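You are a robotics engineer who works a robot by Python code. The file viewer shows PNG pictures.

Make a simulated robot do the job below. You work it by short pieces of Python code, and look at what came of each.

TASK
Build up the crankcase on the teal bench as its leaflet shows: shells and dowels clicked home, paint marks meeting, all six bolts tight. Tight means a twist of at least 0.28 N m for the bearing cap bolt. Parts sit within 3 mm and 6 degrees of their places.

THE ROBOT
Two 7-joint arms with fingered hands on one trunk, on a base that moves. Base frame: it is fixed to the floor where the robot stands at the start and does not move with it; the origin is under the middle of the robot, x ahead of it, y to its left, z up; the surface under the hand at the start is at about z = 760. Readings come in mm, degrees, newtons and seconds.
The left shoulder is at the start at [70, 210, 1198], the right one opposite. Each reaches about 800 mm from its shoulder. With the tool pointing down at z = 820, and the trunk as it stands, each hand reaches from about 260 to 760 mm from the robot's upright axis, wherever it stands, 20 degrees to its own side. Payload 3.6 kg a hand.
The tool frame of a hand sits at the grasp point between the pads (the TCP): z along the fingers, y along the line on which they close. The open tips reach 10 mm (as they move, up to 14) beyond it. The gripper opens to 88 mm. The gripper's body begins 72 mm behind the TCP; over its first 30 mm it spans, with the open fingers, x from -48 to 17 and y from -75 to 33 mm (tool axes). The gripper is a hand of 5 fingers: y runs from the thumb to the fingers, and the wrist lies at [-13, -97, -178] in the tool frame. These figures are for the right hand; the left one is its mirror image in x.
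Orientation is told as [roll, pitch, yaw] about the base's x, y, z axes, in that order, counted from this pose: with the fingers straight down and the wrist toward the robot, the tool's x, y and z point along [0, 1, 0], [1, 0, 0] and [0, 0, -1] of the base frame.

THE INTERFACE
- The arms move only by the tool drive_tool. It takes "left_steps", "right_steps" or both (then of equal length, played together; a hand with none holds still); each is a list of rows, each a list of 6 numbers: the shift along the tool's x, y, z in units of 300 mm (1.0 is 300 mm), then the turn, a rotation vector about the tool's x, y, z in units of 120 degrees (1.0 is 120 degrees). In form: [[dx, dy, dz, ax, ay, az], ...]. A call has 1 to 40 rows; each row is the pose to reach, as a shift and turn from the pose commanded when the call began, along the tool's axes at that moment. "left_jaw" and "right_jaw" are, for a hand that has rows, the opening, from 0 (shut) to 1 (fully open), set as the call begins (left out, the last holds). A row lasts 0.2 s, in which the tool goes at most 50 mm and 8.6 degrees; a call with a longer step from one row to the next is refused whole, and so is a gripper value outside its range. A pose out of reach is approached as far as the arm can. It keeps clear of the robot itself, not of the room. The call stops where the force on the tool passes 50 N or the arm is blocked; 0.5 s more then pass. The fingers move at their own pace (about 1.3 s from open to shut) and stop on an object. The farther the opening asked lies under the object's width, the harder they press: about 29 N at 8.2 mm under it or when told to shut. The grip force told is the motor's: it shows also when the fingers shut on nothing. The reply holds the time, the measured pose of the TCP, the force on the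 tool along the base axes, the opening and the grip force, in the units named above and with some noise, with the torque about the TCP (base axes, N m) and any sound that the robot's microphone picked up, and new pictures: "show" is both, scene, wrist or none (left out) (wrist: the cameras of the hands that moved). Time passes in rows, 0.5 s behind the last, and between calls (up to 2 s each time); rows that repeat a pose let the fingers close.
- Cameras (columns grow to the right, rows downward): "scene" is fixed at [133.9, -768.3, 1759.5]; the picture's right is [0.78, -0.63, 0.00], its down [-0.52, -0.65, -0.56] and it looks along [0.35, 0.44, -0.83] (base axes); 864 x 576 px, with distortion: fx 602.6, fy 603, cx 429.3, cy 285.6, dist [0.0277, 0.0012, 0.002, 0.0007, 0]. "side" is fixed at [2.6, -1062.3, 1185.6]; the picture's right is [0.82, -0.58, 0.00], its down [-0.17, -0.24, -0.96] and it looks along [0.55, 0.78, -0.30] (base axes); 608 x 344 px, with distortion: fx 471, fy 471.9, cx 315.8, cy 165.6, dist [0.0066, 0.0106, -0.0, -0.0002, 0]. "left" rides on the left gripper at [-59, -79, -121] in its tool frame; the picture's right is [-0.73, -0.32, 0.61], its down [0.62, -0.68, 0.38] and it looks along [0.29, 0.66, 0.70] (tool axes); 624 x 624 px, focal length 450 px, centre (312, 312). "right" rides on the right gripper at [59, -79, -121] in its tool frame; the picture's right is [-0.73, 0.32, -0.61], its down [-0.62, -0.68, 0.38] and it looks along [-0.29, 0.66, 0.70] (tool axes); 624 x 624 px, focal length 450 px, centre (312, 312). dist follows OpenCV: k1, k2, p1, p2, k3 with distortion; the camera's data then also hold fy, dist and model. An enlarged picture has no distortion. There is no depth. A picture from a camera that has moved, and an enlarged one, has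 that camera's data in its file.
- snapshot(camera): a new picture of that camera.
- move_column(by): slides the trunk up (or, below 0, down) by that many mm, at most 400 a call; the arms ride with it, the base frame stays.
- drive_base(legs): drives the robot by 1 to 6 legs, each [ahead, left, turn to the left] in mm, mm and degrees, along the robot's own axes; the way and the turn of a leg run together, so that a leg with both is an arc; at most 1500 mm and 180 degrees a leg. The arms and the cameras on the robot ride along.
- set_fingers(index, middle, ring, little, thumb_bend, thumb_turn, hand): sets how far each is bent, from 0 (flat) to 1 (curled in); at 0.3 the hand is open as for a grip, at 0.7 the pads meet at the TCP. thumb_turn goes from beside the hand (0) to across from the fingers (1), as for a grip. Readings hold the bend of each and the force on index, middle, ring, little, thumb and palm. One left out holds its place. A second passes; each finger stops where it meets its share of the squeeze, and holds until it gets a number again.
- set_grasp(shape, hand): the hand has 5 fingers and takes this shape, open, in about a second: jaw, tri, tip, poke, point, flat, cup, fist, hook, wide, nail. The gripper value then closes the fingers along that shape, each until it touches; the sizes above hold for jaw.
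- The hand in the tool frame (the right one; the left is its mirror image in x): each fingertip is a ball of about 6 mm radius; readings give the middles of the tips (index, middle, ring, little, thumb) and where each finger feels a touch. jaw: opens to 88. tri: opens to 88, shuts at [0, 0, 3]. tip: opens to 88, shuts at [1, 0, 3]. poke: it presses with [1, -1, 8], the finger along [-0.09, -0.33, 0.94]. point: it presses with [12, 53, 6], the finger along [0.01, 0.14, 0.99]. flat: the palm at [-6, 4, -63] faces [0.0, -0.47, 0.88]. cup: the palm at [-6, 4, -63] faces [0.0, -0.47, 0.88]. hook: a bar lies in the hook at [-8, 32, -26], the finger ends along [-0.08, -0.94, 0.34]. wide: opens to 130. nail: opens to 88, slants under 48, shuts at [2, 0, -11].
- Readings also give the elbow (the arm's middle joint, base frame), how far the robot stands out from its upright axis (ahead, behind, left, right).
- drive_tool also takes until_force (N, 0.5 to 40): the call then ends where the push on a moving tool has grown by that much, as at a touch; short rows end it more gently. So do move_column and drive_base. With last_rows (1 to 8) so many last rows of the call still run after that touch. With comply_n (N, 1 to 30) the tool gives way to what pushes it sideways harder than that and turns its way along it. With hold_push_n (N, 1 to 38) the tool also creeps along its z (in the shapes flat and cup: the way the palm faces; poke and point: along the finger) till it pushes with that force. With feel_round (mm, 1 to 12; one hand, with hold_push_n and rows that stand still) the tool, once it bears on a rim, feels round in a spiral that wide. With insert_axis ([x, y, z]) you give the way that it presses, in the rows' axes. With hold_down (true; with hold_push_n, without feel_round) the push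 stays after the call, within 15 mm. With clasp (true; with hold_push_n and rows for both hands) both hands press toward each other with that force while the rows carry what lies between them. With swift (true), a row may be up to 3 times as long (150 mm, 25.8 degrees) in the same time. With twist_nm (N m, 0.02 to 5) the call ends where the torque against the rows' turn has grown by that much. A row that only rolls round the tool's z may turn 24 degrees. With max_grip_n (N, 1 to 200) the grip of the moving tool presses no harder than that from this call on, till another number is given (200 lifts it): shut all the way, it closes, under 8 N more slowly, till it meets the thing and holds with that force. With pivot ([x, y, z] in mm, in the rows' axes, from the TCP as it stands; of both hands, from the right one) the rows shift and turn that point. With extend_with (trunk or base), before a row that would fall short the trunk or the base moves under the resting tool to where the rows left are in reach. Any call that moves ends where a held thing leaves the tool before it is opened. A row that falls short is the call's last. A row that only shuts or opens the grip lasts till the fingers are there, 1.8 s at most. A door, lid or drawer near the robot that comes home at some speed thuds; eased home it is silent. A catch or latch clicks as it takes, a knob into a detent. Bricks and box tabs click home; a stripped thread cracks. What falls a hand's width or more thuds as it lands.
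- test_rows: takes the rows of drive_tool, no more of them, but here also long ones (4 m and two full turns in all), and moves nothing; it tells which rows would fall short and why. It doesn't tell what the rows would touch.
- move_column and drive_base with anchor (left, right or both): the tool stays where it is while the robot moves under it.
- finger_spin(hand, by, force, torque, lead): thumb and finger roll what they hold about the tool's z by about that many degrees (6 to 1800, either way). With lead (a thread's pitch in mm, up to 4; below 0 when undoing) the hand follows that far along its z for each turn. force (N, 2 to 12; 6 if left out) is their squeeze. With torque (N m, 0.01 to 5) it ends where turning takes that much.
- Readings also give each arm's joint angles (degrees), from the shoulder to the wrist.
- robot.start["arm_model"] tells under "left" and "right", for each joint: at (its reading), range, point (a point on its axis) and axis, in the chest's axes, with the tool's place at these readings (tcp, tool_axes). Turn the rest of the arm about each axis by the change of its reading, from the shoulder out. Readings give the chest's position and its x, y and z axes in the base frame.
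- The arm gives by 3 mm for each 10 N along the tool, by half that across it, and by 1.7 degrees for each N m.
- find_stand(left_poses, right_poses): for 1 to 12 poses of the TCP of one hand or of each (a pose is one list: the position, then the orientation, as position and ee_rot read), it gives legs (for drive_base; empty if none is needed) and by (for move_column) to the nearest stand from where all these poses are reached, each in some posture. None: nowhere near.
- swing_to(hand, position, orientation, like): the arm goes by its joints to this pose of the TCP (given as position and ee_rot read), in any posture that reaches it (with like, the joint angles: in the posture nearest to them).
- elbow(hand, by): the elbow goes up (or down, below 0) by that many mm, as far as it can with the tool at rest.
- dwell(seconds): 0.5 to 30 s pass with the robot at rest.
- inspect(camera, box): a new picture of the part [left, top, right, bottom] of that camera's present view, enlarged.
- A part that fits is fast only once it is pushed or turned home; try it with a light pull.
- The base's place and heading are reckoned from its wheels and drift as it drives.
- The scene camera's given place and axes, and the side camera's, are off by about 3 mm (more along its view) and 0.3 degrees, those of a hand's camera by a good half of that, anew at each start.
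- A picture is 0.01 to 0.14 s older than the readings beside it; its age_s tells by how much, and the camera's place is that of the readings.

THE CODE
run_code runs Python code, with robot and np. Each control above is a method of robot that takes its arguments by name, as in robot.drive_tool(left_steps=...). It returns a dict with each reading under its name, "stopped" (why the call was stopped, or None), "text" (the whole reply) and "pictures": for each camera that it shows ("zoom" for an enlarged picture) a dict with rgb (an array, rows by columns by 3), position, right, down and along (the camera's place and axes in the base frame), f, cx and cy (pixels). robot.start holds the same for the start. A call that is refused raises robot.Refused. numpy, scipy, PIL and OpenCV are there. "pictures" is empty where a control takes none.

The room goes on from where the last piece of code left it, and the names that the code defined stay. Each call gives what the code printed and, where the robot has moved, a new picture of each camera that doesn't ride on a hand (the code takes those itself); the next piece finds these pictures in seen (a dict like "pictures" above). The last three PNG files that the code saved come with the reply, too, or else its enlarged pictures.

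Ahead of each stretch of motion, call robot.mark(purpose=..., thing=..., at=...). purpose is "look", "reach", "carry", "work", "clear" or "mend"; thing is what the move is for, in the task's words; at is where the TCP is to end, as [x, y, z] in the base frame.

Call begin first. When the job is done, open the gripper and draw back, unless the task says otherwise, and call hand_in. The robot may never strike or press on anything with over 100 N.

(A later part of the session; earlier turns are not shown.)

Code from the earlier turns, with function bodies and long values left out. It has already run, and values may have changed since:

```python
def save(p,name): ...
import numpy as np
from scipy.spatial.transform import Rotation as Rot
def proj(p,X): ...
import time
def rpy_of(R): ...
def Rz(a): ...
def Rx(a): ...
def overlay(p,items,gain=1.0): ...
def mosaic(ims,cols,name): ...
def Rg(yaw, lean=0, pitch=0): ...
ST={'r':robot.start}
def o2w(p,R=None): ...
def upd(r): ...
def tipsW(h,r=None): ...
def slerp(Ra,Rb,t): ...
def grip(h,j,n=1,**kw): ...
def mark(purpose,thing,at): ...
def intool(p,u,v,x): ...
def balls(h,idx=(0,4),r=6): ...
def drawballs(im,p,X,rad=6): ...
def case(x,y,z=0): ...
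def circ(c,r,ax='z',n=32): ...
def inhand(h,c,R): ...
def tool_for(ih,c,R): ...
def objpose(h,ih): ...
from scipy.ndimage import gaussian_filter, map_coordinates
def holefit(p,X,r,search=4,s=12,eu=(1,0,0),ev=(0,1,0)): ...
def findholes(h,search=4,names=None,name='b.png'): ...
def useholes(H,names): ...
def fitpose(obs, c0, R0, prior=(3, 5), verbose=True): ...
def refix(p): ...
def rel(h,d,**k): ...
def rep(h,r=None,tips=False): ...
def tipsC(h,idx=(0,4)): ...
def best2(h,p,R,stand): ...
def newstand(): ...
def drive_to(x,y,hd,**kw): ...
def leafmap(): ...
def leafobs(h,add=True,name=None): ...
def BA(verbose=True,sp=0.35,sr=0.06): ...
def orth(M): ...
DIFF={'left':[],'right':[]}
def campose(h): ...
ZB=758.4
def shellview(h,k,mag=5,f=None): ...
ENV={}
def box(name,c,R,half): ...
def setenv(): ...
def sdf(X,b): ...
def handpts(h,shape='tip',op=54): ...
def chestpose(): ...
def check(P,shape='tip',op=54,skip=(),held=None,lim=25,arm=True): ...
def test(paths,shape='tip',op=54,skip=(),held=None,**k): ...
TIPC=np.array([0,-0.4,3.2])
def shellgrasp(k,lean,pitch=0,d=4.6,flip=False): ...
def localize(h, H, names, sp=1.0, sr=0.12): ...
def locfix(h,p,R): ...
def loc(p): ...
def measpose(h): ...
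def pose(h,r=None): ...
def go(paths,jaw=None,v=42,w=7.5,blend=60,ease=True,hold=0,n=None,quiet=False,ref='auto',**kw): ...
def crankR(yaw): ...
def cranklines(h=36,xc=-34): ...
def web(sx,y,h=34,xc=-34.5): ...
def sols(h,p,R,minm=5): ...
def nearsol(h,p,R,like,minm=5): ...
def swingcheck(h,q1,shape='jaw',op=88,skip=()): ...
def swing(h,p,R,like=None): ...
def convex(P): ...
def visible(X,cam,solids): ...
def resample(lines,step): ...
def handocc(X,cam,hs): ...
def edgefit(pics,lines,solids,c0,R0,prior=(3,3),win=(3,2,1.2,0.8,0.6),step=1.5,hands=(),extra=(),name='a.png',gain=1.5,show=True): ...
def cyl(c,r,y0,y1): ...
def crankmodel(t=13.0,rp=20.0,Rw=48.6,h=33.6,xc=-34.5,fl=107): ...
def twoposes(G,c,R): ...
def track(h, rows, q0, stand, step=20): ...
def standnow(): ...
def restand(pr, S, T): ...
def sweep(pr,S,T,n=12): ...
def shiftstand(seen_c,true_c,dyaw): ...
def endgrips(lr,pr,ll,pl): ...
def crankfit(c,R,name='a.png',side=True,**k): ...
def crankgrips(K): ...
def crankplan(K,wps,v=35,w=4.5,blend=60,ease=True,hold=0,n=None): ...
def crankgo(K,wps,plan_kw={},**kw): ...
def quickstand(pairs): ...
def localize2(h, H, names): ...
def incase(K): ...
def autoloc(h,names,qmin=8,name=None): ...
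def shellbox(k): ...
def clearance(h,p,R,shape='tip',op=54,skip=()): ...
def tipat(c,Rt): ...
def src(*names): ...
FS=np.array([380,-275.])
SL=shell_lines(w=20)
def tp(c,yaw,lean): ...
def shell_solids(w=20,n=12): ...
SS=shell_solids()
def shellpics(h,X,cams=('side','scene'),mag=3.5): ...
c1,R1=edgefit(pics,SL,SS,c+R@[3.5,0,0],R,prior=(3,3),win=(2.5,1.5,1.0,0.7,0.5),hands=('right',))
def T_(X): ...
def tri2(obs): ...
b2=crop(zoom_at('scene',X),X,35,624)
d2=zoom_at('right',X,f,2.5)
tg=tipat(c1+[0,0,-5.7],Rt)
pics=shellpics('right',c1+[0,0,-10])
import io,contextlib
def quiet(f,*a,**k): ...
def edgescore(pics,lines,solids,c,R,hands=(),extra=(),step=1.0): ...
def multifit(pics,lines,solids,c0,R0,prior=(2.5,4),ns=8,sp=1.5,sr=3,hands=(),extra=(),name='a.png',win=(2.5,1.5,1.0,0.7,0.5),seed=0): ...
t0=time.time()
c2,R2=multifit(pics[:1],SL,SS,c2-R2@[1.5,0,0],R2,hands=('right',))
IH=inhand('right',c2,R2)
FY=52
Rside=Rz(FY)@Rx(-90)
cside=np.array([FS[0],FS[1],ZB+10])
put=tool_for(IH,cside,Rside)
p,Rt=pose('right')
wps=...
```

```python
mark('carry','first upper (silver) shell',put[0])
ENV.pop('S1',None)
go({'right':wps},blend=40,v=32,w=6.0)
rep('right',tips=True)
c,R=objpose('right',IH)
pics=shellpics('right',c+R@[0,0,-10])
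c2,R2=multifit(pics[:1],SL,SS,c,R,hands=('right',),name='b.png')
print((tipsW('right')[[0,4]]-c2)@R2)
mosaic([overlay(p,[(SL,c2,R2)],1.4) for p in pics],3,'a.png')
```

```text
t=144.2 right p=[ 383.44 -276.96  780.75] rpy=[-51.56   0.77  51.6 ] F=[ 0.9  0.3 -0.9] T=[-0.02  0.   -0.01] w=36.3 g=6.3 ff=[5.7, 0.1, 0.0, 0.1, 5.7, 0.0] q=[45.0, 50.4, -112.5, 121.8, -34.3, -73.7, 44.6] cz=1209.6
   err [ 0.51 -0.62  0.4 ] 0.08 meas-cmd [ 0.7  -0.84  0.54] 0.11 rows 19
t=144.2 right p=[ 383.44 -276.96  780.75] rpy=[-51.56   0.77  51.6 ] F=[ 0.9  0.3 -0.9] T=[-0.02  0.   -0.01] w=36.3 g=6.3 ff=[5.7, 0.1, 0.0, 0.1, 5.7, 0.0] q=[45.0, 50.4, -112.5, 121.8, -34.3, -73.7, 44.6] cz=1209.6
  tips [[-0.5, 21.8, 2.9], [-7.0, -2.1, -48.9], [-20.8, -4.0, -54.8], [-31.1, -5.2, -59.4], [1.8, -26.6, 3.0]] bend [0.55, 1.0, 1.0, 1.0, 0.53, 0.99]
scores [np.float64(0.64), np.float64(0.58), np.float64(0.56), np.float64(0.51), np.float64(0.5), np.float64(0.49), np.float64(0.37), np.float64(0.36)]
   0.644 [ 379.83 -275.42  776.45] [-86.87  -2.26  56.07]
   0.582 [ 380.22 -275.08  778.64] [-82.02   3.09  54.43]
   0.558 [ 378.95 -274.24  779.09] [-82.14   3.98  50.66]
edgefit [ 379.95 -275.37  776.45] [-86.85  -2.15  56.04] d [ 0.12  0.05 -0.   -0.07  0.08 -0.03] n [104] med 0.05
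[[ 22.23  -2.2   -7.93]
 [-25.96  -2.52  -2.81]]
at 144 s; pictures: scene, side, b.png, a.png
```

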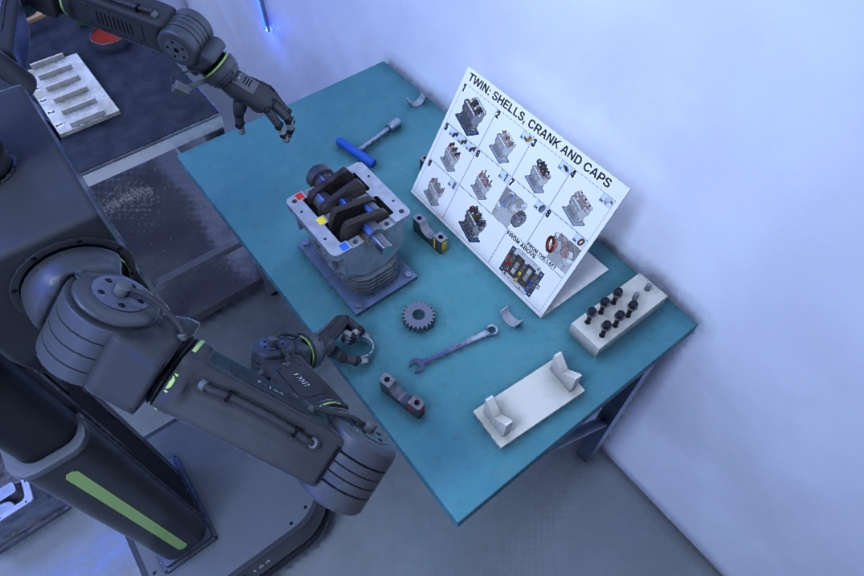

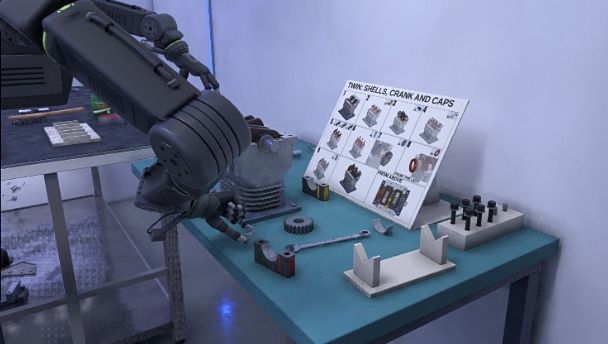

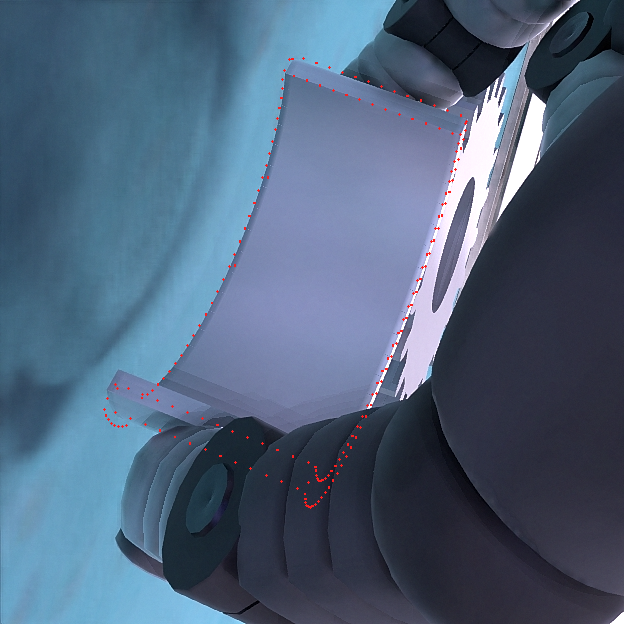

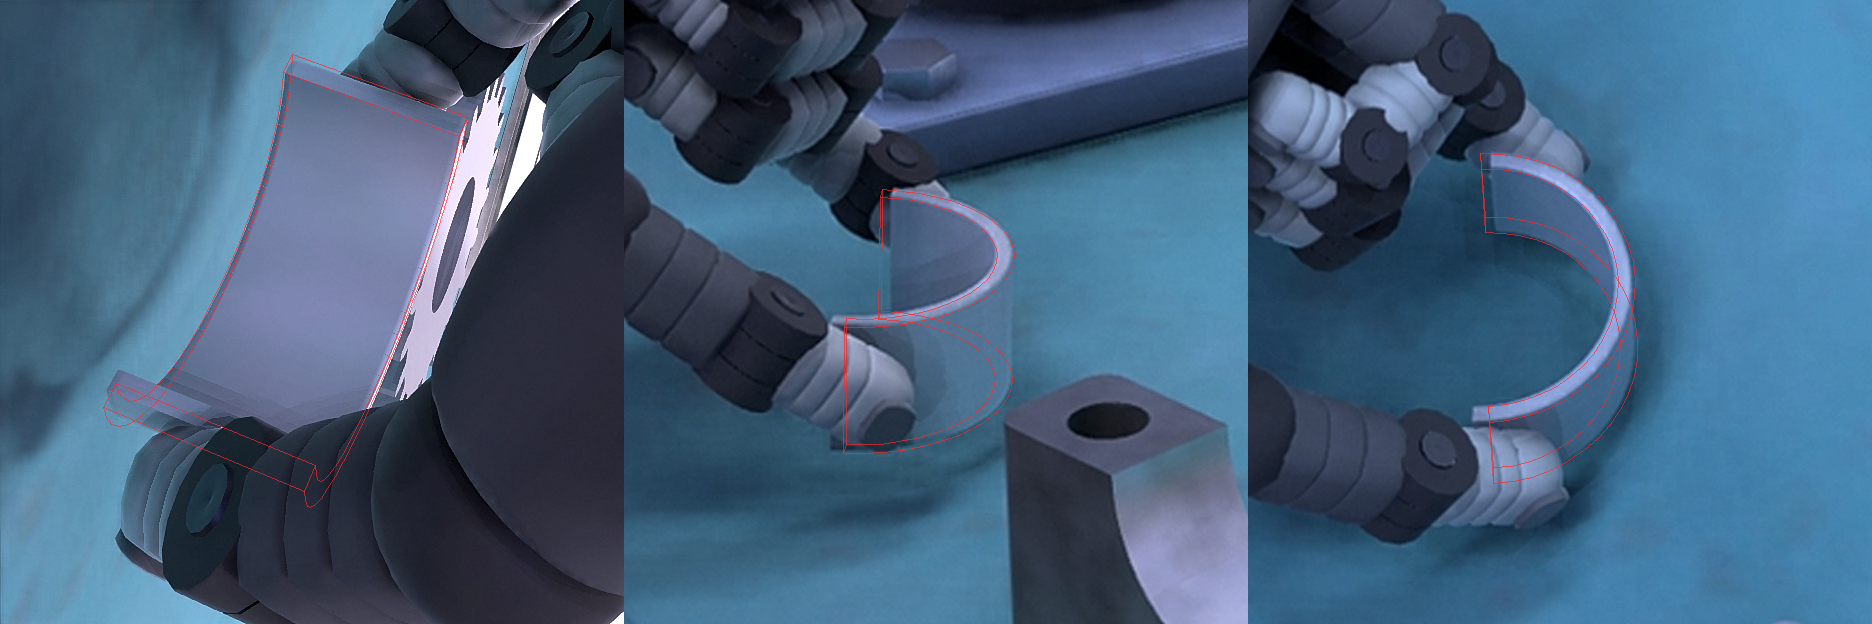

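```python
c2,R2=multifit(pics[1:],SL,SS,c,R,hands=('right',),name='b.png')
print((tipsW('right')[[0,4]]-c2)@R2, 'lowest',min((c2+l@R2.T)[:,2].min() for l in SL)-ZB)
IH=inhand('right',c2,R2)
yw=Rot.from_matrix(R2@Rx(90)).as_euler('xyz',degrees=True); print(yw)
put=tool_for(IH,[c2[0],c2[1],ZB+10],Rz(yw[2])@Rx(-90)); print(put[0]-pose('right')[0],rpy_of(put[1]))
print(robot.start['arm_model']['right'])
```

```text
scores [np.float64(0.9), np.float64(0.9), np.float64(0.9), np.float64(0.9), np.float64(0.9), np.float64(0.9), np.float64(0.59), np.float64(0.46)]
   0.899 [ 379.72 -274.97  776.74] [-87.26  -1.95  50.72]
   0.899 [ 379.73 -274.97  776.73] [-87.27  -1.95  50.73]
   0.898 [ 379.73 -274.97  776.74] [-87.27  -1.94  50.72]
edgefit [ 379.73 -274.97  776.74] [-87.26  -1.94  50.71] d [ 0.    0.01 -0.01  0.    0.   -0.  ] n [120, 117] med 0.07
[[ 22.69  -1.84  -6.3 ]
 [-25.76  -2.24  -5.67]] lowest 7.093594514989491
[ 2.74 -1.94 50.71]
[-0.07  0.23 -8.17] [-54.27   2.75  51.47]
{'at': [-62.4, 69.57, 89.93, 127.76, 87.15, -80.92, 17.52], 'range': [[-66.0, 170.0], [-23.0, 147.0], [-147.0, 147.0], [2.0, 144.0], [-164.0, 164.0], [-81.0, 81.0], [-172.0, 172.0]], 'point': [[67.7, -140.5, 0.5], [67.7, -208.5, 0.6], [39.3, -294.7, -14.2], [-2.9, -506.2, -36.1], [83.6, -506.1, 9.2], [251.0, -447.0, 96.9], [284.2, -447.0, 53.0]], 'axis': [[0.0, -1.0, 0.0015], [-0.465, 0.0013, 0.8853], [-0.3091, -0.9373, -0.1609], [-0.4641, 0.0009, 0.8858], [0.8455, 0.2985, 0.4426], [0.2407, -0.9532, 0.1832], [0.6041, -0.0006, -0.7969]], 'slides': [False, False, False, False, False, False, False], 'tcp': [348.4, -434.6, -80.7], 'tool_axes': [[-0.0008, 1.0, -0.0014], [1.0, 0.0008, 0.0028], [0.0028, -0.0013, -1.0]]}
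at 144 s; pictures: b.png
```

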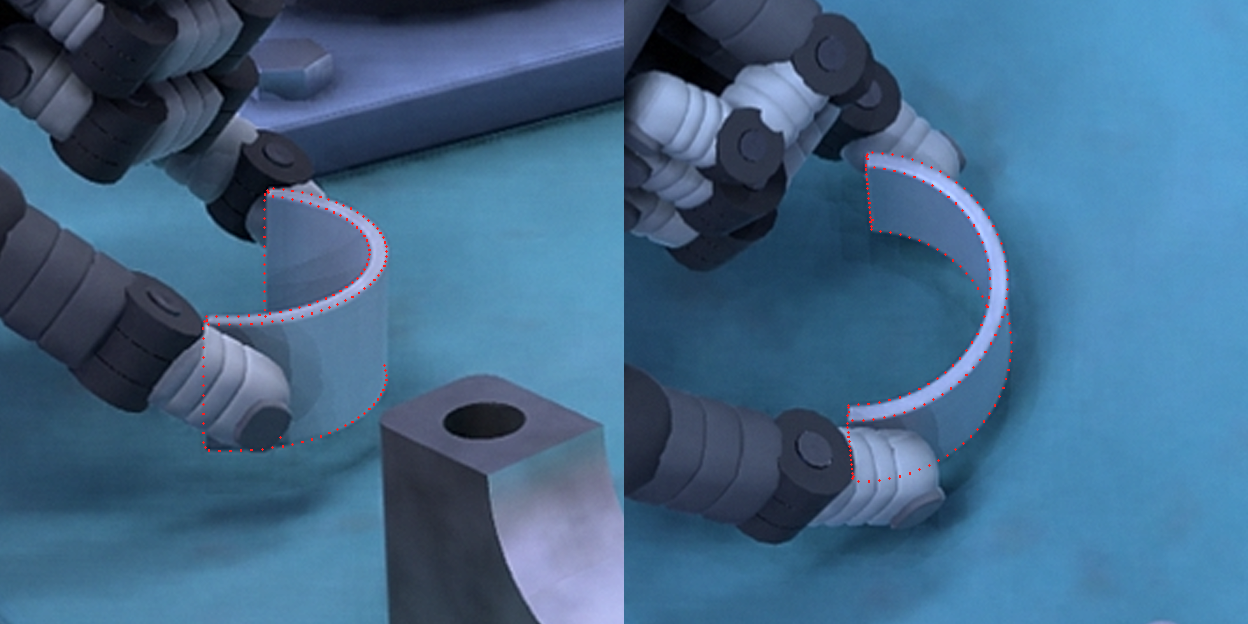

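```python
p,Rt=pose('right')
Rn=Rg(51.5,-52.5,0); Rn=slerp(Rt,put[1],0.55)
tgt=(np.array([c2[0],c2[1],ZB+10.3])-Rn@IH[0],Rn)
go({'right':[tgt]},v=5,n=3)
mark('reach','first upper (silver) shell',tgt[0])
grip('right',60/88)
cS=np.array([c2[0],c2[1],ZB+10]); RS=Rz(50.7)@Rx(-90)
pics=shellpics('right',cS+RS@[0,0,-10])
c3,R3=multifit(pics[1:],SL,SS,cS,RS,hands=('right',),name='b.png',ns=4)
print((tipsW('right')[[0,4]]-c3)@R3)
yw=Rot.from_matrix(R3@Rx(90)).as_euler('xyz',degrees=True); print(yw)
FY=yw[2]; cS=np.array([c3[0],c3[1],ZB+10]); RS=Rz(FY)@Rx(-90)
tc=cS+RS@[0,-0.8,-7.3]
wps=[tp(tc+[0,0,3],FY,-30),tp(tc+[0,0,5],FY,-5),tp(tc+[0,0,4],FY,20),tp(tc,FY,39)]
P=test({'right':wps},op=60,blend=1)
v,Q=track('right',P['right'],ST['r']['right_joint angles'],standnow()+(1210,)); print(v,np.round(Q[::2]) if Q is not None else None)
```

```text
t=145.1 right p=[ 383.28 -276.74  773.25] rpy=[-53.1    1.85  51.56] F=[-0.5 -0.6  0.1] T=[ 0.01 -0.01 -0.02] w=35.8 g=6.4 ff=[5.8, 0.0, 0.0, 0.1, 5.8, 0.1] q=[39.8, 49.8, -107.7, 119.7, -36.1, -73.3, 41.3] cz=1209.3
   err [-0.12  0.09  0.45] 0.06 meas-cmd [ 0.29 -0.43  0.96] 0.09 rows 3
t=146.9 right p=[ 383.23 -276.83  773.21] rpy=[-53.08   1.88  51.53] F=[ 0.  -0.2  0.2] T=[ 0.03 -0.03  0.  ] w=61.0 g=0.0 ff=[0.0, 0.0, 0.0, 0.0, 0.0, 0.1] q=[39.8, 49.8, -107.7, 119.8, -36.0, -73.3, 41.2] cz=1209.2
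  tips [[0.2, 35.9, 2.8], [-7.2, -3.0, -40.1], [-21.2, -5.7, -46.5], [-31.0, -7.0, -51.7], [0.0, -36.7, 4.0]] bend [0.42, 0.93, 0.95, 0.97, 0.41, 1.0]
scores [np.float64(0.88), np.float64(0.88), np.float64(0.88), np.float64(0.49)]
   0.884 [ 379.33 -274.59  767.72] [-89.99  -0.69  50.93]
   0.883 [ 379.33 -274.59  767.73] [-89.97  -0.68  50.94]
   0.883 [ 379.32 -274.6   767.74] [-89.95  -0.66  50.94]
edgefit [ 379.33 -274.59  767.73] [-89.96  -0.68  50.94] d [-0.   -0.    0.01  0.01  0.03  0.01] n [115, 143] med 0.06
[[ 36.59  -2.04  -6.19]
 [-35.95  -4.72  -8.02]]
[ 0.04 -0.68 50.94]
15 rows: ['every row is in reach']
right hand clearance {'bench': (3.5, 14, (0, -36, 3)), 'redcap': (14.2, 14, (0, -33, -45)), 'gear': (24.8, 14, (-38, 27, -33))} 
   arm (min,max over elbow, row) {} 
   margins [23, 21, 20, 20, 21, 22, 24, 28, 31, 36, 41, 47, 42, 41, 38]
14.219946540366074 [[ 26.  53. -90. 121. -36. -65.  34.]
 [ 25.  57. -83. 123. -21. -56.  33.]
 [ 25.  60. -75. 123.  -0. -45.  27.]
 [  8.  57. -48. 119.  33. -42.  -0.]
 [ -0.  46. -27. 112.  58. -54. -24.]
 [  2.  40. -20. 103.  73. -66. -32.]
 [ 11.  44. -30.  91.  91. -66. -35.]
 [ 18.  46. -41.  84. 104. -64. -38.]]
at 147 s; pictures: scene, side, b.png
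```

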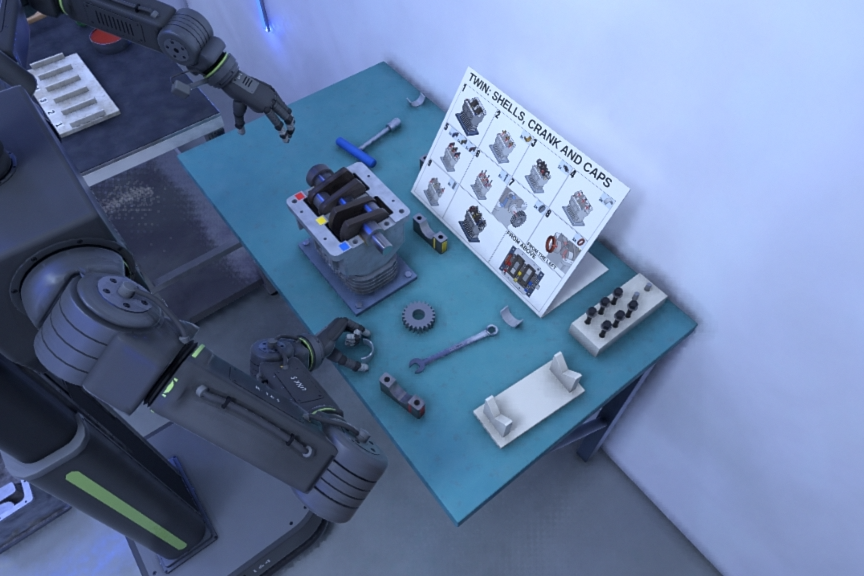

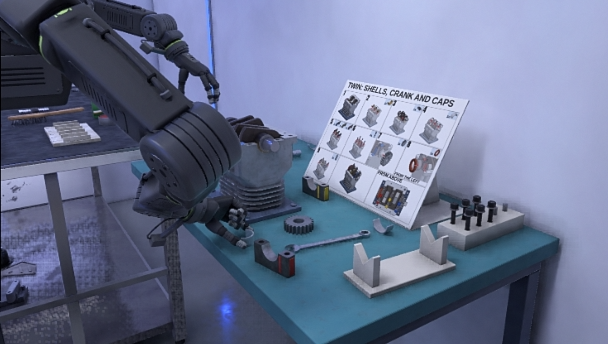

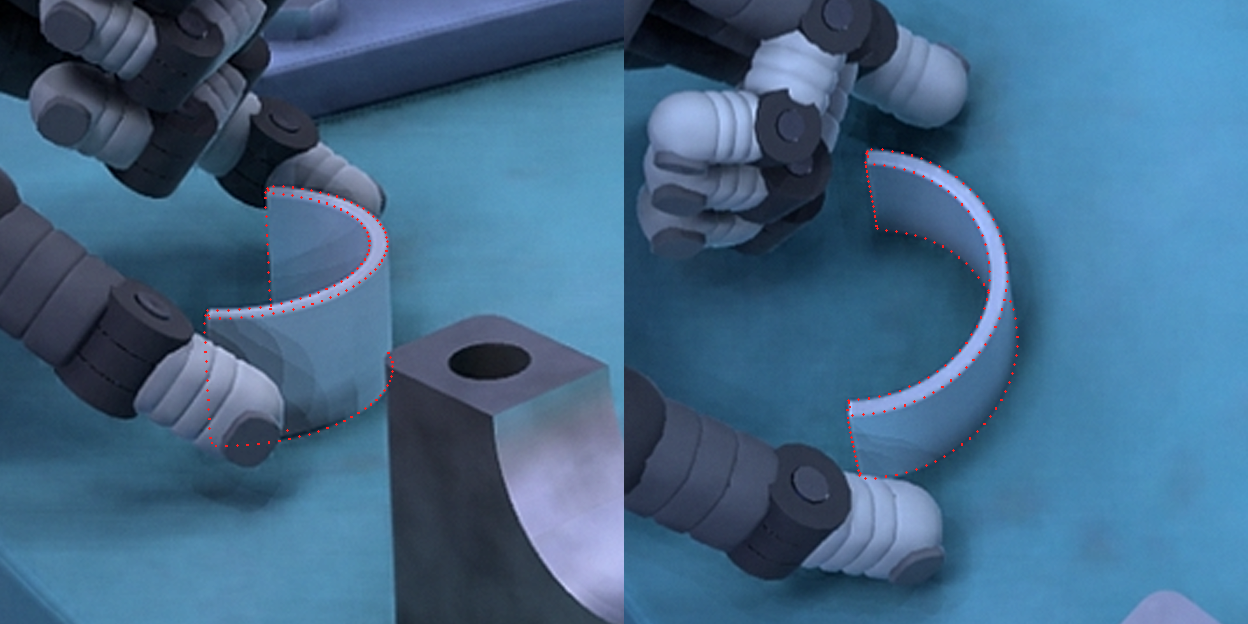

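```python
wps=[tp(tc+[0,0,6],FY,-32),tp(tc+[0,0,8],FY,-5),tp(tc+[0,0,7],FY,22),tp(tc+[0,0,0.5],FY,39)]
mark('reach','first upper (silver) shell',wps[-1][0])
go({'right':wps},blend=1,w=6.0)
pics=shellpics('right',cS+RS@[0,0,-10])
c3,R3=multifit(pics,SL,SS,cS,RS,hands=('right',),name='b.png',ns=4)
print((tipsW('right')[[0,4]]-c3)@R3)
c4,R4=multifit(pics[:1],SL,SS,c3,R3,hands=('right',),name='a.png',ns=4)
print((tipsW('right')[[0,4]]-c4)@R4)
```

```text
t=152.2 right p=[ 386.42 -281.37  771.52] rpy=[38.91  0.03 50.92] F=[ 0.   0.  -0.5] T=[-0.02 -0.01 -0.02] w=61.0 g=0.1 ff=[0.1, 0.0, 0.1, 0.0, 0.0, 0.0] q=[24.2, 50.1, -51.9, 84.5, 110.5, -58.6, -39.3] cz=1209.1
   err [-0.4  -1.22 -0.67] 0.09 meas-cmd [-0.39 -2.06 -0.32] 0.15 rows 18
scores [np.float64(0.59), np.float64(0.58), np.float64(0.54), np.float64(0.34)]
   0.586 [ 379.4  -274.57  767.65] [-90.23  -0.5   51.09]
   0.58 [ 379.41 -274.54  767.61] [-90.11  -0.77  51.06]
   0.539 [ 378.93 -275.49  769.44] [-90.25  -0.66  51.12]
edgefit [ 379.41 -274.53  767.61] [-90.09  -0.78  51.06] d [ 0.    0.04 -0.04  0.31 -0.07 -0.03] n [60, 59, 141] med 0.07
[[ 35.01  -1.34  -7.93]
 [-37.59  -1.31  -7.15]]
scores [np.float64(0.91), np.float64(0.91), np.float64(0.64), np.float64(0.41)]
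   0.911 [ 378.17 -274.11  769.18] [-89.97  -1.15  50.79]
   0.911 [ 378.17 -274.12  769.18] [-89.98  -1.15  50.8 ]
   0.635 [ 378.04 -274.76  767.11] [-92.28   3.32  50.92]
edgefit [ 378.17 -274.11  769.17] [-89.97  -1.15  50.79] d [-0. -0. -0. -0. -0. -0.] n [138] med 0.05
[[ 35.48   0.44  -8.99]
 [-37.13  -0.    -8.55]]
at 152 s; pictures: scene, side, b.png, a.png
```

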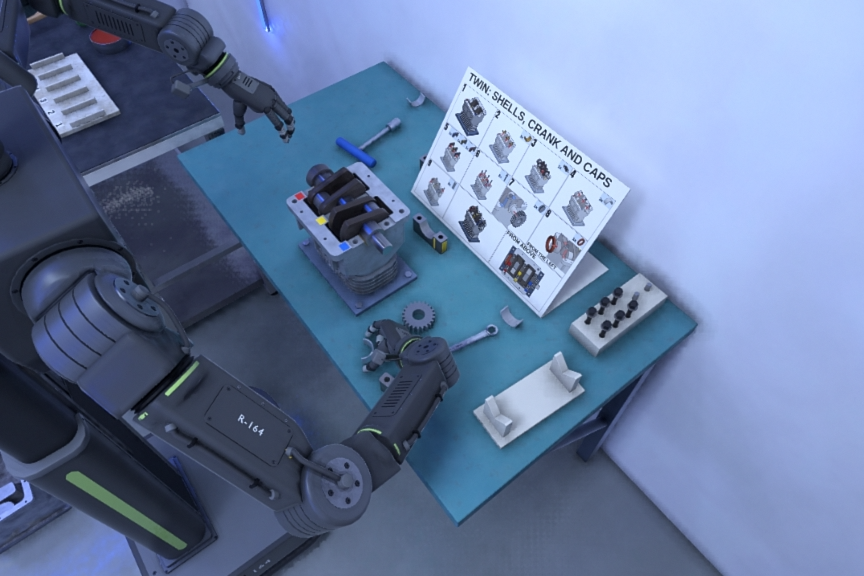

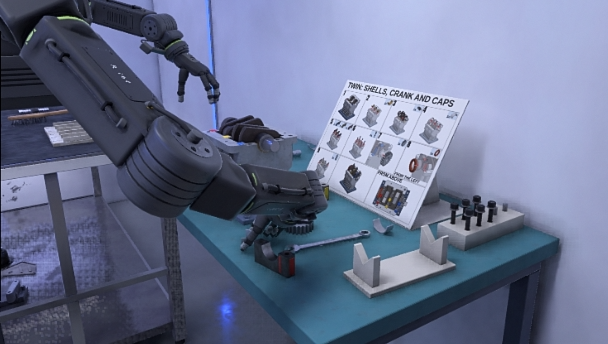

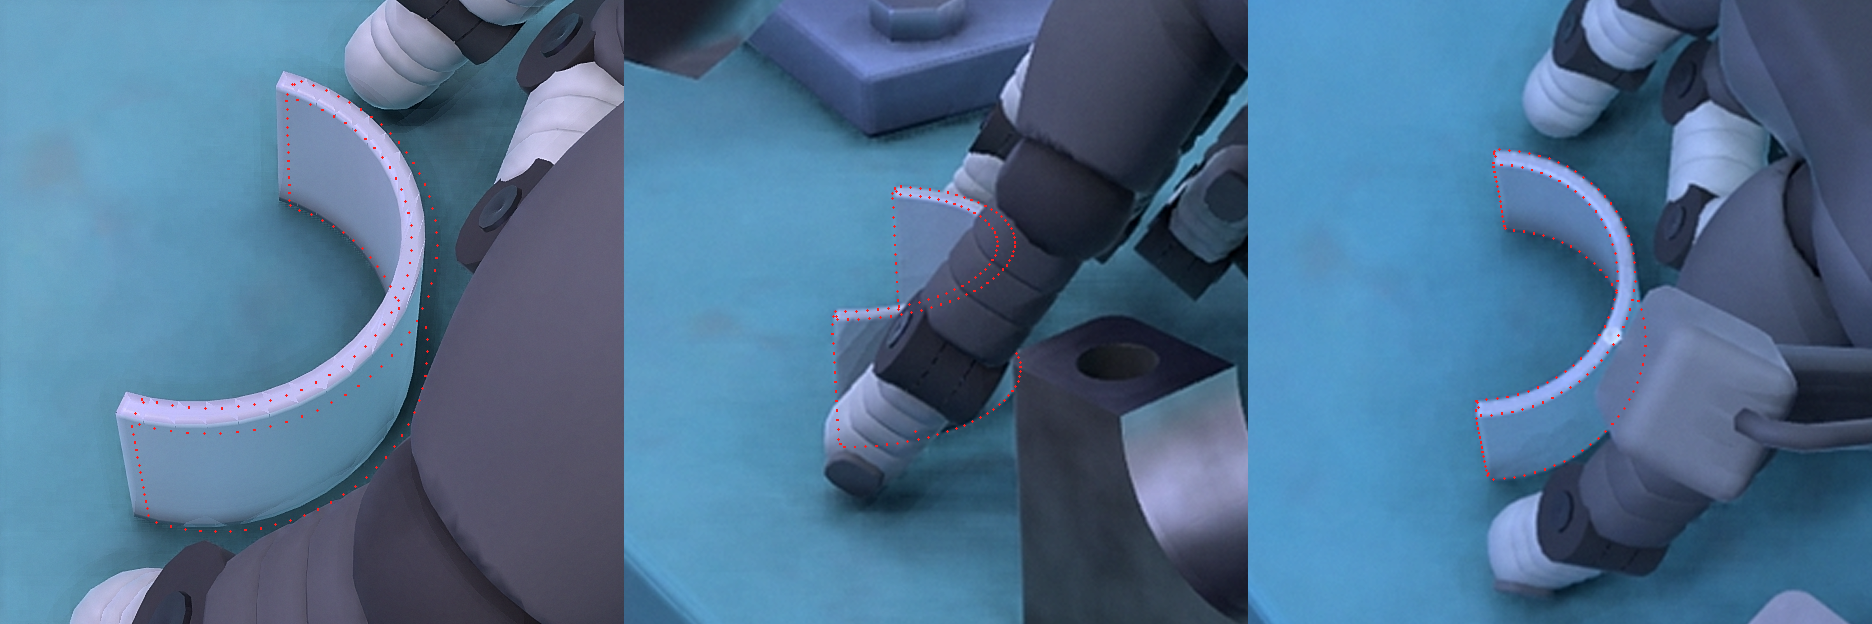

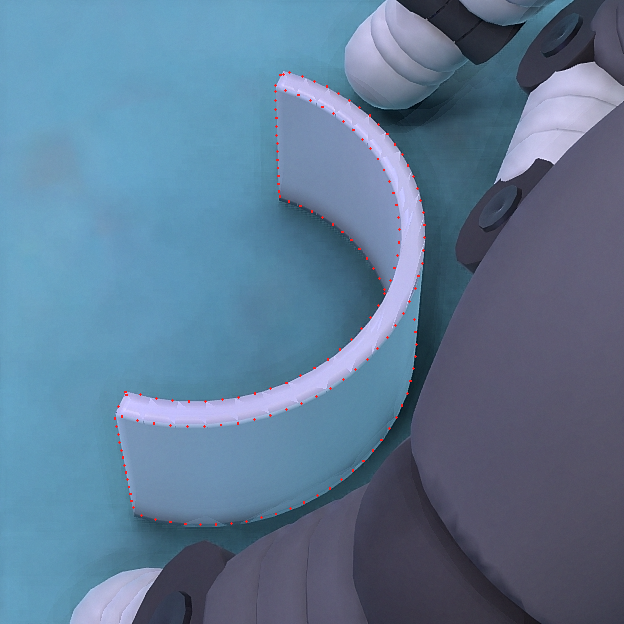

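```python
def cpose(h): return o2w(*campose(h))
def inhand_cam(h,c,R): p,Rt=cpose(h); return Rt.T@(c-p),Rt.T@R
def tipsO(h,ih,idx=(0,4)): return (np.array(ST['r'][h+'_fingertips'])[list(idx)]-ih[0])@ih[1]
IH=inhand_cam('right',c4,R4); print(tipsO('right',IH),(TIPC-IH[0])@IH[1]); print(cpose('right')[0]-pose('right')[0])
print(np.mean(DIFF['right'],0),np.std(DIFF['right'],0),len(DIFF['right']))
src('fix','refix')
```

```text
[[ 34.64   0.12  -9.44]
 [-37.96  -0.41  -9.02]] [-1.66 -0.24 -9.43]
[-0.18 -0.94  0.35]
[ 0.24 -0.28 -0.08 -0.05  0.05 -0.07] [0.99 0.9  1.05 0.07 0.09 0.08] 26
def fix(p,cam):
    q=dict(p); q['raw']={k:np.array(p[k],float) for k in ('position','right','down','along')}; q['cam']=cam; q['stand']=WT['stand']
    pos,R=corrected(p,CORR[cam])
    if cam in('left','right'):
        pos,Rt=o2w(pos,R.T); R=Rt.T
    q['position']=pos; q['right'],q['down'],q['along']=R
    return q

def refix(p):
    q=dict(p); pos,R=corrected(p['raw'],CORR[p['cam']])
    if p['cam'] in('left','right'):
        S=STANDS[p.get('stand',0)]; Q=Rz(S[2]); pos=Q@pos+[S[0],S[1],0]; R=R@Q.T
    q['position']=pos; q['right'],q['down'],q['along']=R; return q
at 152 s; pictures: none, as the robot has not moved
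```

```python
p,Rt=pose('right')
dlt=R4@np.array([1.4,-0.3,2.1])
go({'right':[(p+dlt,Rt)]},jaw={'right':0},n=1,hold=6,max_grip_n=6)
rep('right',tips=True)
pics=shellpics('right',cS+RS@[0,0,-10])
c4,R4=multifit(pics[:1],SL,SS,c4,R4,hands=('right',),name='a.png',ns=6)
IH=inhand_cam('right',c4,R4); print(tipsO('right',IH),(TIPC-IH[0])@IH[1])
```

```text
t=154.1 right p=[ 386.08 -278.46  772.74] rpy=[38.87  0.04 50.88] F=[-0.4 -0.7  0.4] T=[ 0.   -0.07  0.02] w=36.1 g=5.9 ff=[5.5, 0.0, 0.1, 0.1, 5.4, 0.1] q=[24.2, 50.0, -52.0, 84.9, 110.2, -58.4, -38.8] cz=1209.1
   err [0.41 0.5  0.9 ] 0.06 meas-cmd [ 0.3  -0.68  1.  ] 0.16 rows 7
t=154.1 right p=[ 386.08 -278.46  772.74] rpy=[38.87  0.04 50.88] F=[-0.4 -0.7  0.4] T=[ 0.   -0.07  0.02] w=36.1 g=5.9 ff=[5.5, 0.0, 0.1, 0.1, 5.4, 0.1] q=[24.2, 50.0, -52.0, 84.9, 110.2, -58.4, -38.8] cz=1209.1
  tips [[-0.3, 21.0, 3.1], [-6.8, -3.1, -45.6], [-21.1, -6.1, -50.8], [-29.9, -7.0, -56.2], [-0.1, -27.7, 3.7]] bend [0.55, 0.98, 0.99, 1.0, 0.52, 1.0]
scores [np.float64(0.89), np.float64(0.89), np.float64(0.89), np.float64(0.89), np.float64(0.89), np.float64(0.29)]
   0.89 [ 378.73 -273.3   769.75] [-89.37  -1.35  50.83]
   0.89 [ 378.75 -273.26  769.69] [-89.34  -1.37  50.82]
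   0.89 [ 378.76 -273.23  769.64] [-89.35  -1.38  50.82]
edgefit [ 378.75 -273.25  769.68] [-89.33  -1.38  50.81] d [ 0.01  0.06 -0.07  0.05  0.02 -0.03] n [99] med 0.05
[[ 21.07   0.12  -8.23]
 [-27.62  -0.79  -7.72]] [-0.32 -0.54 -7.94]
at 154 s; pictures: scene, side, a.png
```

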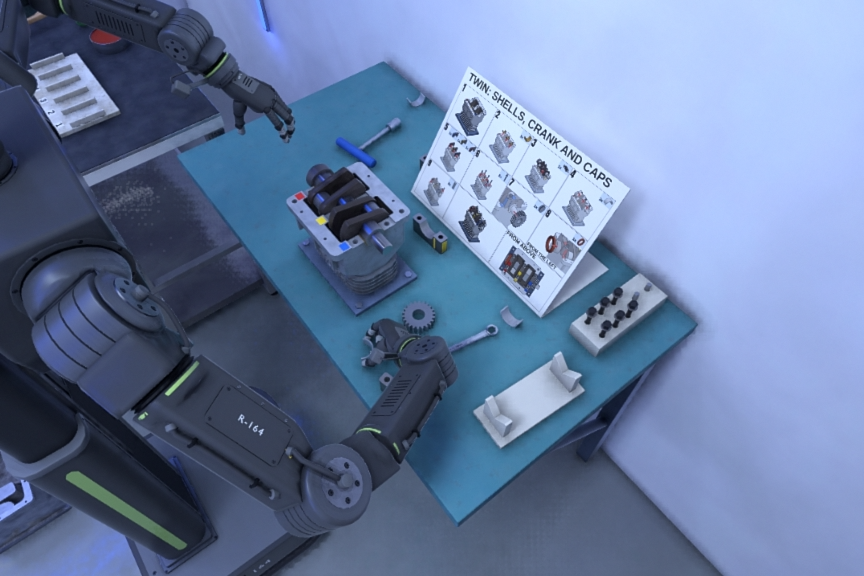

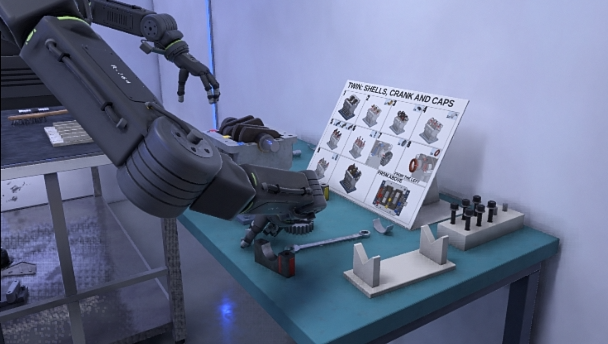

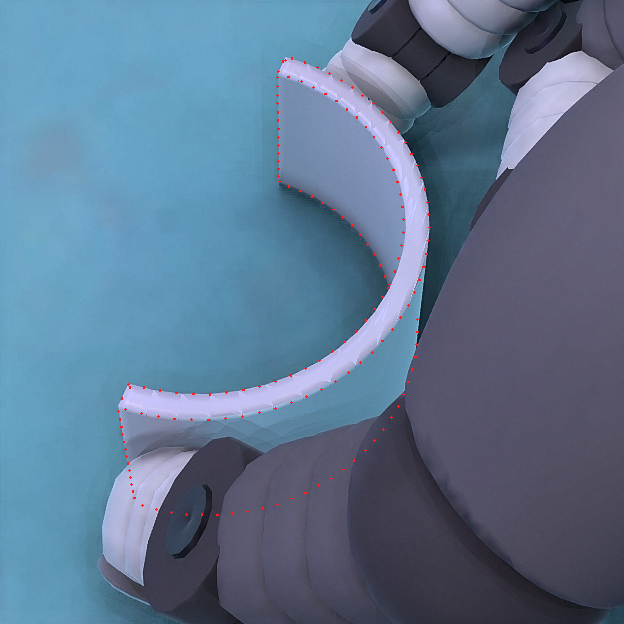

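```python
p,Rt=pose('right')
ZB2=757.9
cU=np.array([384,-280,ZB2]); RU=Rz(50)@Rx(-180)
put=tool_for(IH,cU,RU); print(put[0],rpy_of(put[1]))
wps=[(p+[0,0,14],slerp(Rt,put[1],0.1)),((p+put[0])/2+[0,0,20],slerp(Rt,put[1],0.5)),(put[0]+[0,0,15],slerp(Rt,put[1],0.88)),(put[0]+[0,0,6],put[1])]
P=test({'right':wps},op=38,blend=6,w=6)
mark('carry','first upper (silver) shell',put[0])
go({'right':wps},blend=6,w=6.0)
c,R=objpose('right',IH)
pics=shellpics('right',c+R@[0,0,-10])
c2,R2=multifit(pics[1:],SL,SS,c,R,hands=('right',),name='b.png')
print((tipsW('right')[[0,4]]-c2)@R2, 'lowest',min((c2+l@R2.T)[:,2].min() for l in SL)-ZB2,Rot.from_matrix(R2@Rx(180)).as_euler('xyz',degrees=True))
save(pics[0],'a.png')
```

```text
[ 381.76 -277.93  767.82] [-51.87   0.02  48.52]
18 rows: ['every row is in reach']
right hand clearance {'bench': (6.1, 17, (0, -25, 3)), 'redcap': (18.3, 0, (0, -33, -45))} 
   arm (min,max over elbow, row) {} 
   margins [42, 41, 45, 40, 36, 32, 28, 25, 23, 20, 19, 18, 18, 18, 19, 21, 23, 24]
t=158.3 right p=[ 381.43 -277.79  773.42] rpy=[-51.67  -0.15  48.74] F=[-0.4  0.3  0. ] T=[ 0.    0.01 -0.01] w=35.4 g=6.2 ff=[6.0, 0.0, 0.0, 0.1, 5.9, 0.1] q=[-3.9, 45.1, -55.9, 120.0, -41.2, -55.4, 18.2] cz=1209.3
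   err [-0.33  0.14 -0.4 ] 0.35 meas-cmd [-0.25 -0.25  0.12] 0.37 rows 18
scores [np.float64(0.81), np.float64(0.81), np.float64(0.81), np.float64(0.8), np.float64(0.8), np.float64(0.8), np.float64(0.79), np.float64(0.78)]
   0.813 [ 382.44 -278.99  761.62] [-179.53   -0.62   48.85]
   0.807 [ 382.5  -278.9   761.61] [-179.52   -1.03   48.86]
   0.806 [ 382.52 -278.84  761.6 ] [-179.45   -0.79   48.87]
edgefit [ 382.49 -278.96  761.59] [-179.64   -0.6    48.8 ] d [ 0.04  0.02 -0.03 -0.09 -0.07 -0.06] n [110, 94] med 0.1
[[ 21.3    1.01  -9.99]
 [-26.7    0.51  -9.95]] lowest 3.39938141455832 [ 0.36 -0.6  48.8 ]
at 158 s; pictures: scene, side, b.png, a.png
```

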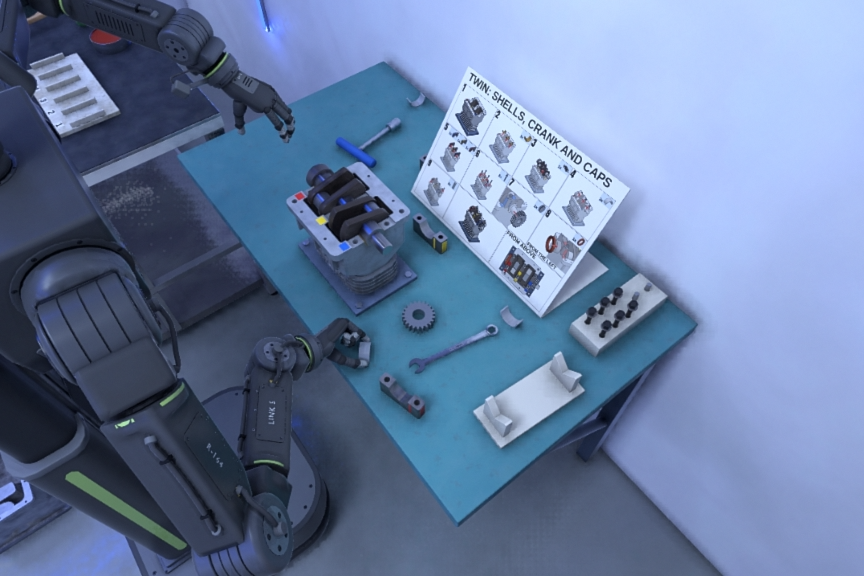

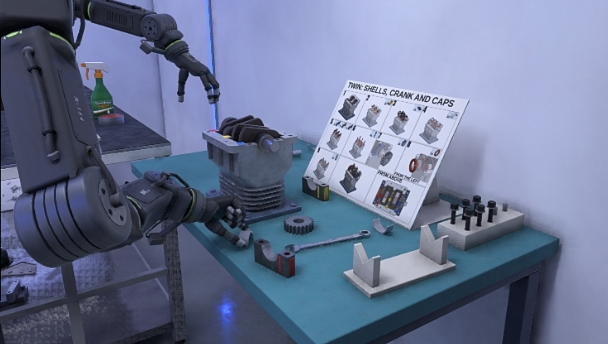

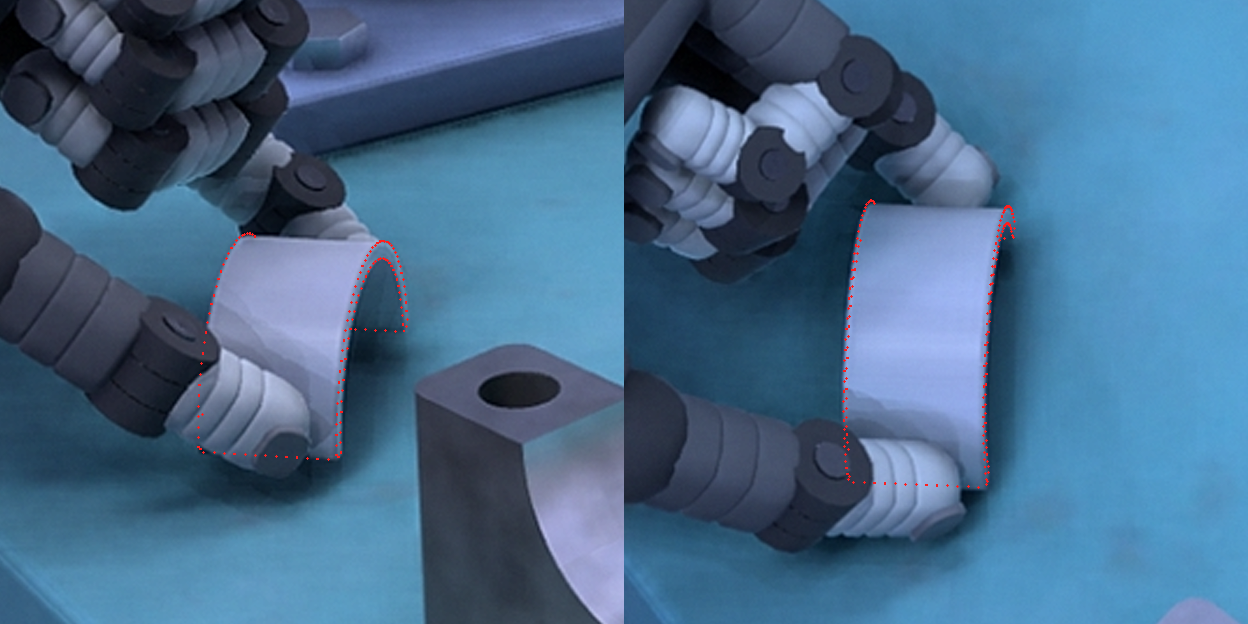

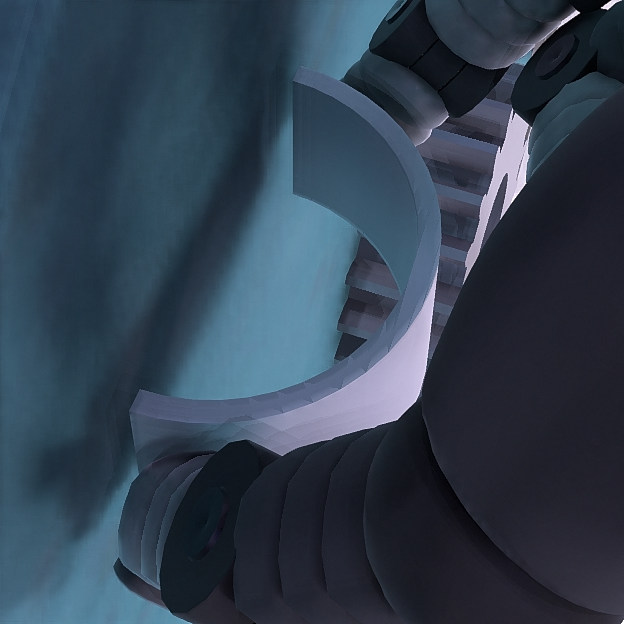

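```python
rel('right',[0,0,-3.3],n=2)
grip('right',60/88)
cU=np.array([c2[0],c2[1],ZB2]); RU=Rz(48.8)@Rx(180)
pics=shellpics('right',cU+[0,0,10])
c3,R3=multifit(pics[1:],SL,SS,cU,RU,hands=('right',),name='b.png',ns=4)
yw=Rot.from_matrix(R3@Rx(180)).as_euler('xyz',degrees=True); print(yw,(tipsW('right')[[0,4]]-c3)@R3)
FY=yw[2]; cU=np.array([c3[0],c3[1],ZB2]); RU=Rz(FY)@Rx(180)
wps=[tp(cU+[0,0,15],FY,-35),tp(cU+[0,0,17],FY,-15),tp(cU+[0,0,12],FY,1)]
mark('reach','first upper (silver) shell',wps[-1][0])
go({'right':wps},blend=1,w=6.0)
pics=shellpics('right',cU+[0,0,10])
c4,R4=multifit(pics[:1],SL,SS,cU,RU,hands=('right',),name='a.png',ns=6)
IH=inhand_cam('right',c4,R4); print(tipsO('right',IH),(TIPC-IH[0])@IH[1], (tipsW('right')[[0,4]]-cU)@RU)
mosaic([drawballs(overlay(p,[(SL,cU,RU)],1.4),p,balls('right')) for p in pics],3,'c.png')
```

```text
t=159.2 right p=[ 382.38 -277.38  769.26] rpy=[-51.64  -0.11  48.73] F=[-0.5 -0.2  0.1] T=[ 0.01  0.03 -0.02] w=35.4 g=6.1 ff=[6.0, 0.0, 0.1, 0.0, 6.6, 0.1] q=[-3.9, 44.6, -56.0, 119.1, -41.7, -55.0, 18.5] cz=1209.3
   err [ 0.95  0.41 -0.86] 0.05 meas-cmd [ 1.12  0.41 -1.08] 0.24 rows 2
t=160.9 right p=[ 382.38 -277.58  769.12] rpy=[-51.63  -0.11  48.73] F=[-0.1 -0.4  0.1] T=[ 0.02  0.01 -0.02] w=61.5 g=0.0 ff=[0.1, 0.0, 0.0, 0.0, 0.0, 0.0] q=[-3.9, 44.6, -56.0, 119.1, -41.7, -54.9, 18.5] cz=1209.3
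  tips [[-0.4, 35.3, 2.5], [-7.8, -3.6, -40.0], [-20.2, -6.1, -46.4], [-29.7, -6.4, -52.9], [0.0, -36.8, 2.7]] bend [0.42, 0.93, 0.95, 0.97, 0.41, 1.0]
scores [np.float64(0.87), np.float64(0.87), np.float64(0.87), np.float64(0.26)]
   0.868 [ 383.06 -278.49  757.69] [-179.82   -0.45   48.74]
   0.867 [ 383.05 -278.51  757.71] [-179.82   -0.46   48.76]
   0.867 [ 383.06 -278.5   757.7 ] [-179.81   -0.46   48.76]
edgefit [ 383.07 -278.51  757.69] [-179.87   -0.43   48.74] d [ 0.   -0.02 -0.01 -0.05 -0.03 -0.01] n [106, 113] med 0.09
[ 0.13 -0.43 48.74] [[ 35.63   1.06 -10.  ]
 [-36.47   0.96  -9.96]]
t=163.7 right p=[ 382.38 -278.95  774.01] rpy=[ 0.84  0.13 48.62] F=[0.1 0.  0.2] T=[-0.05  0.03  0.03] w=61.5 g=0.1 ff=[0.0, 0.1, 0.1, 0.0, 0.1, 0.0] q=[19.4, 60.2, -58.3, 115.5, 48.1, -37.4, 0.7] cz=1209.3
   err [-0.99 -0.7   0.91] 0.24 meas-cmd [-0.59 -0.96  0.33] 0.18 rows 11
scores [np.float64(0.77), np.float64(0.76), np.float64(0.76), np.float64(0.76), np.float64(0.76), np.float64(0.25)]
   0.768 [ 384.16 -277.76  757.87] [179.57  -2.21  48.9 ]
   0.764 [ 384.21 -277.75  757.82] [179.53  -2.09  48.92]
   0.76 [ 383.94 -277.82  758.1 ] [179.64  -2.04  48.84]
edgefit [ 384.03 -277.79  757.98] [179.64  -2.22  48.85] d [-0.12 -0.03  0.11  0.06  0.05 -0.04] n [120] med 0.1
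[[ 33.79   0.68 -12.42]
 [-38.25  -0.09 -15.2 ]] [ -1.9    0.09 -13.2 ] [[ 34.52   0.21 -13.52]
 [-37.58  -0.34 -13.49]]
at 164 s; pictures: scene, side, b.png, a.png, c.png
```

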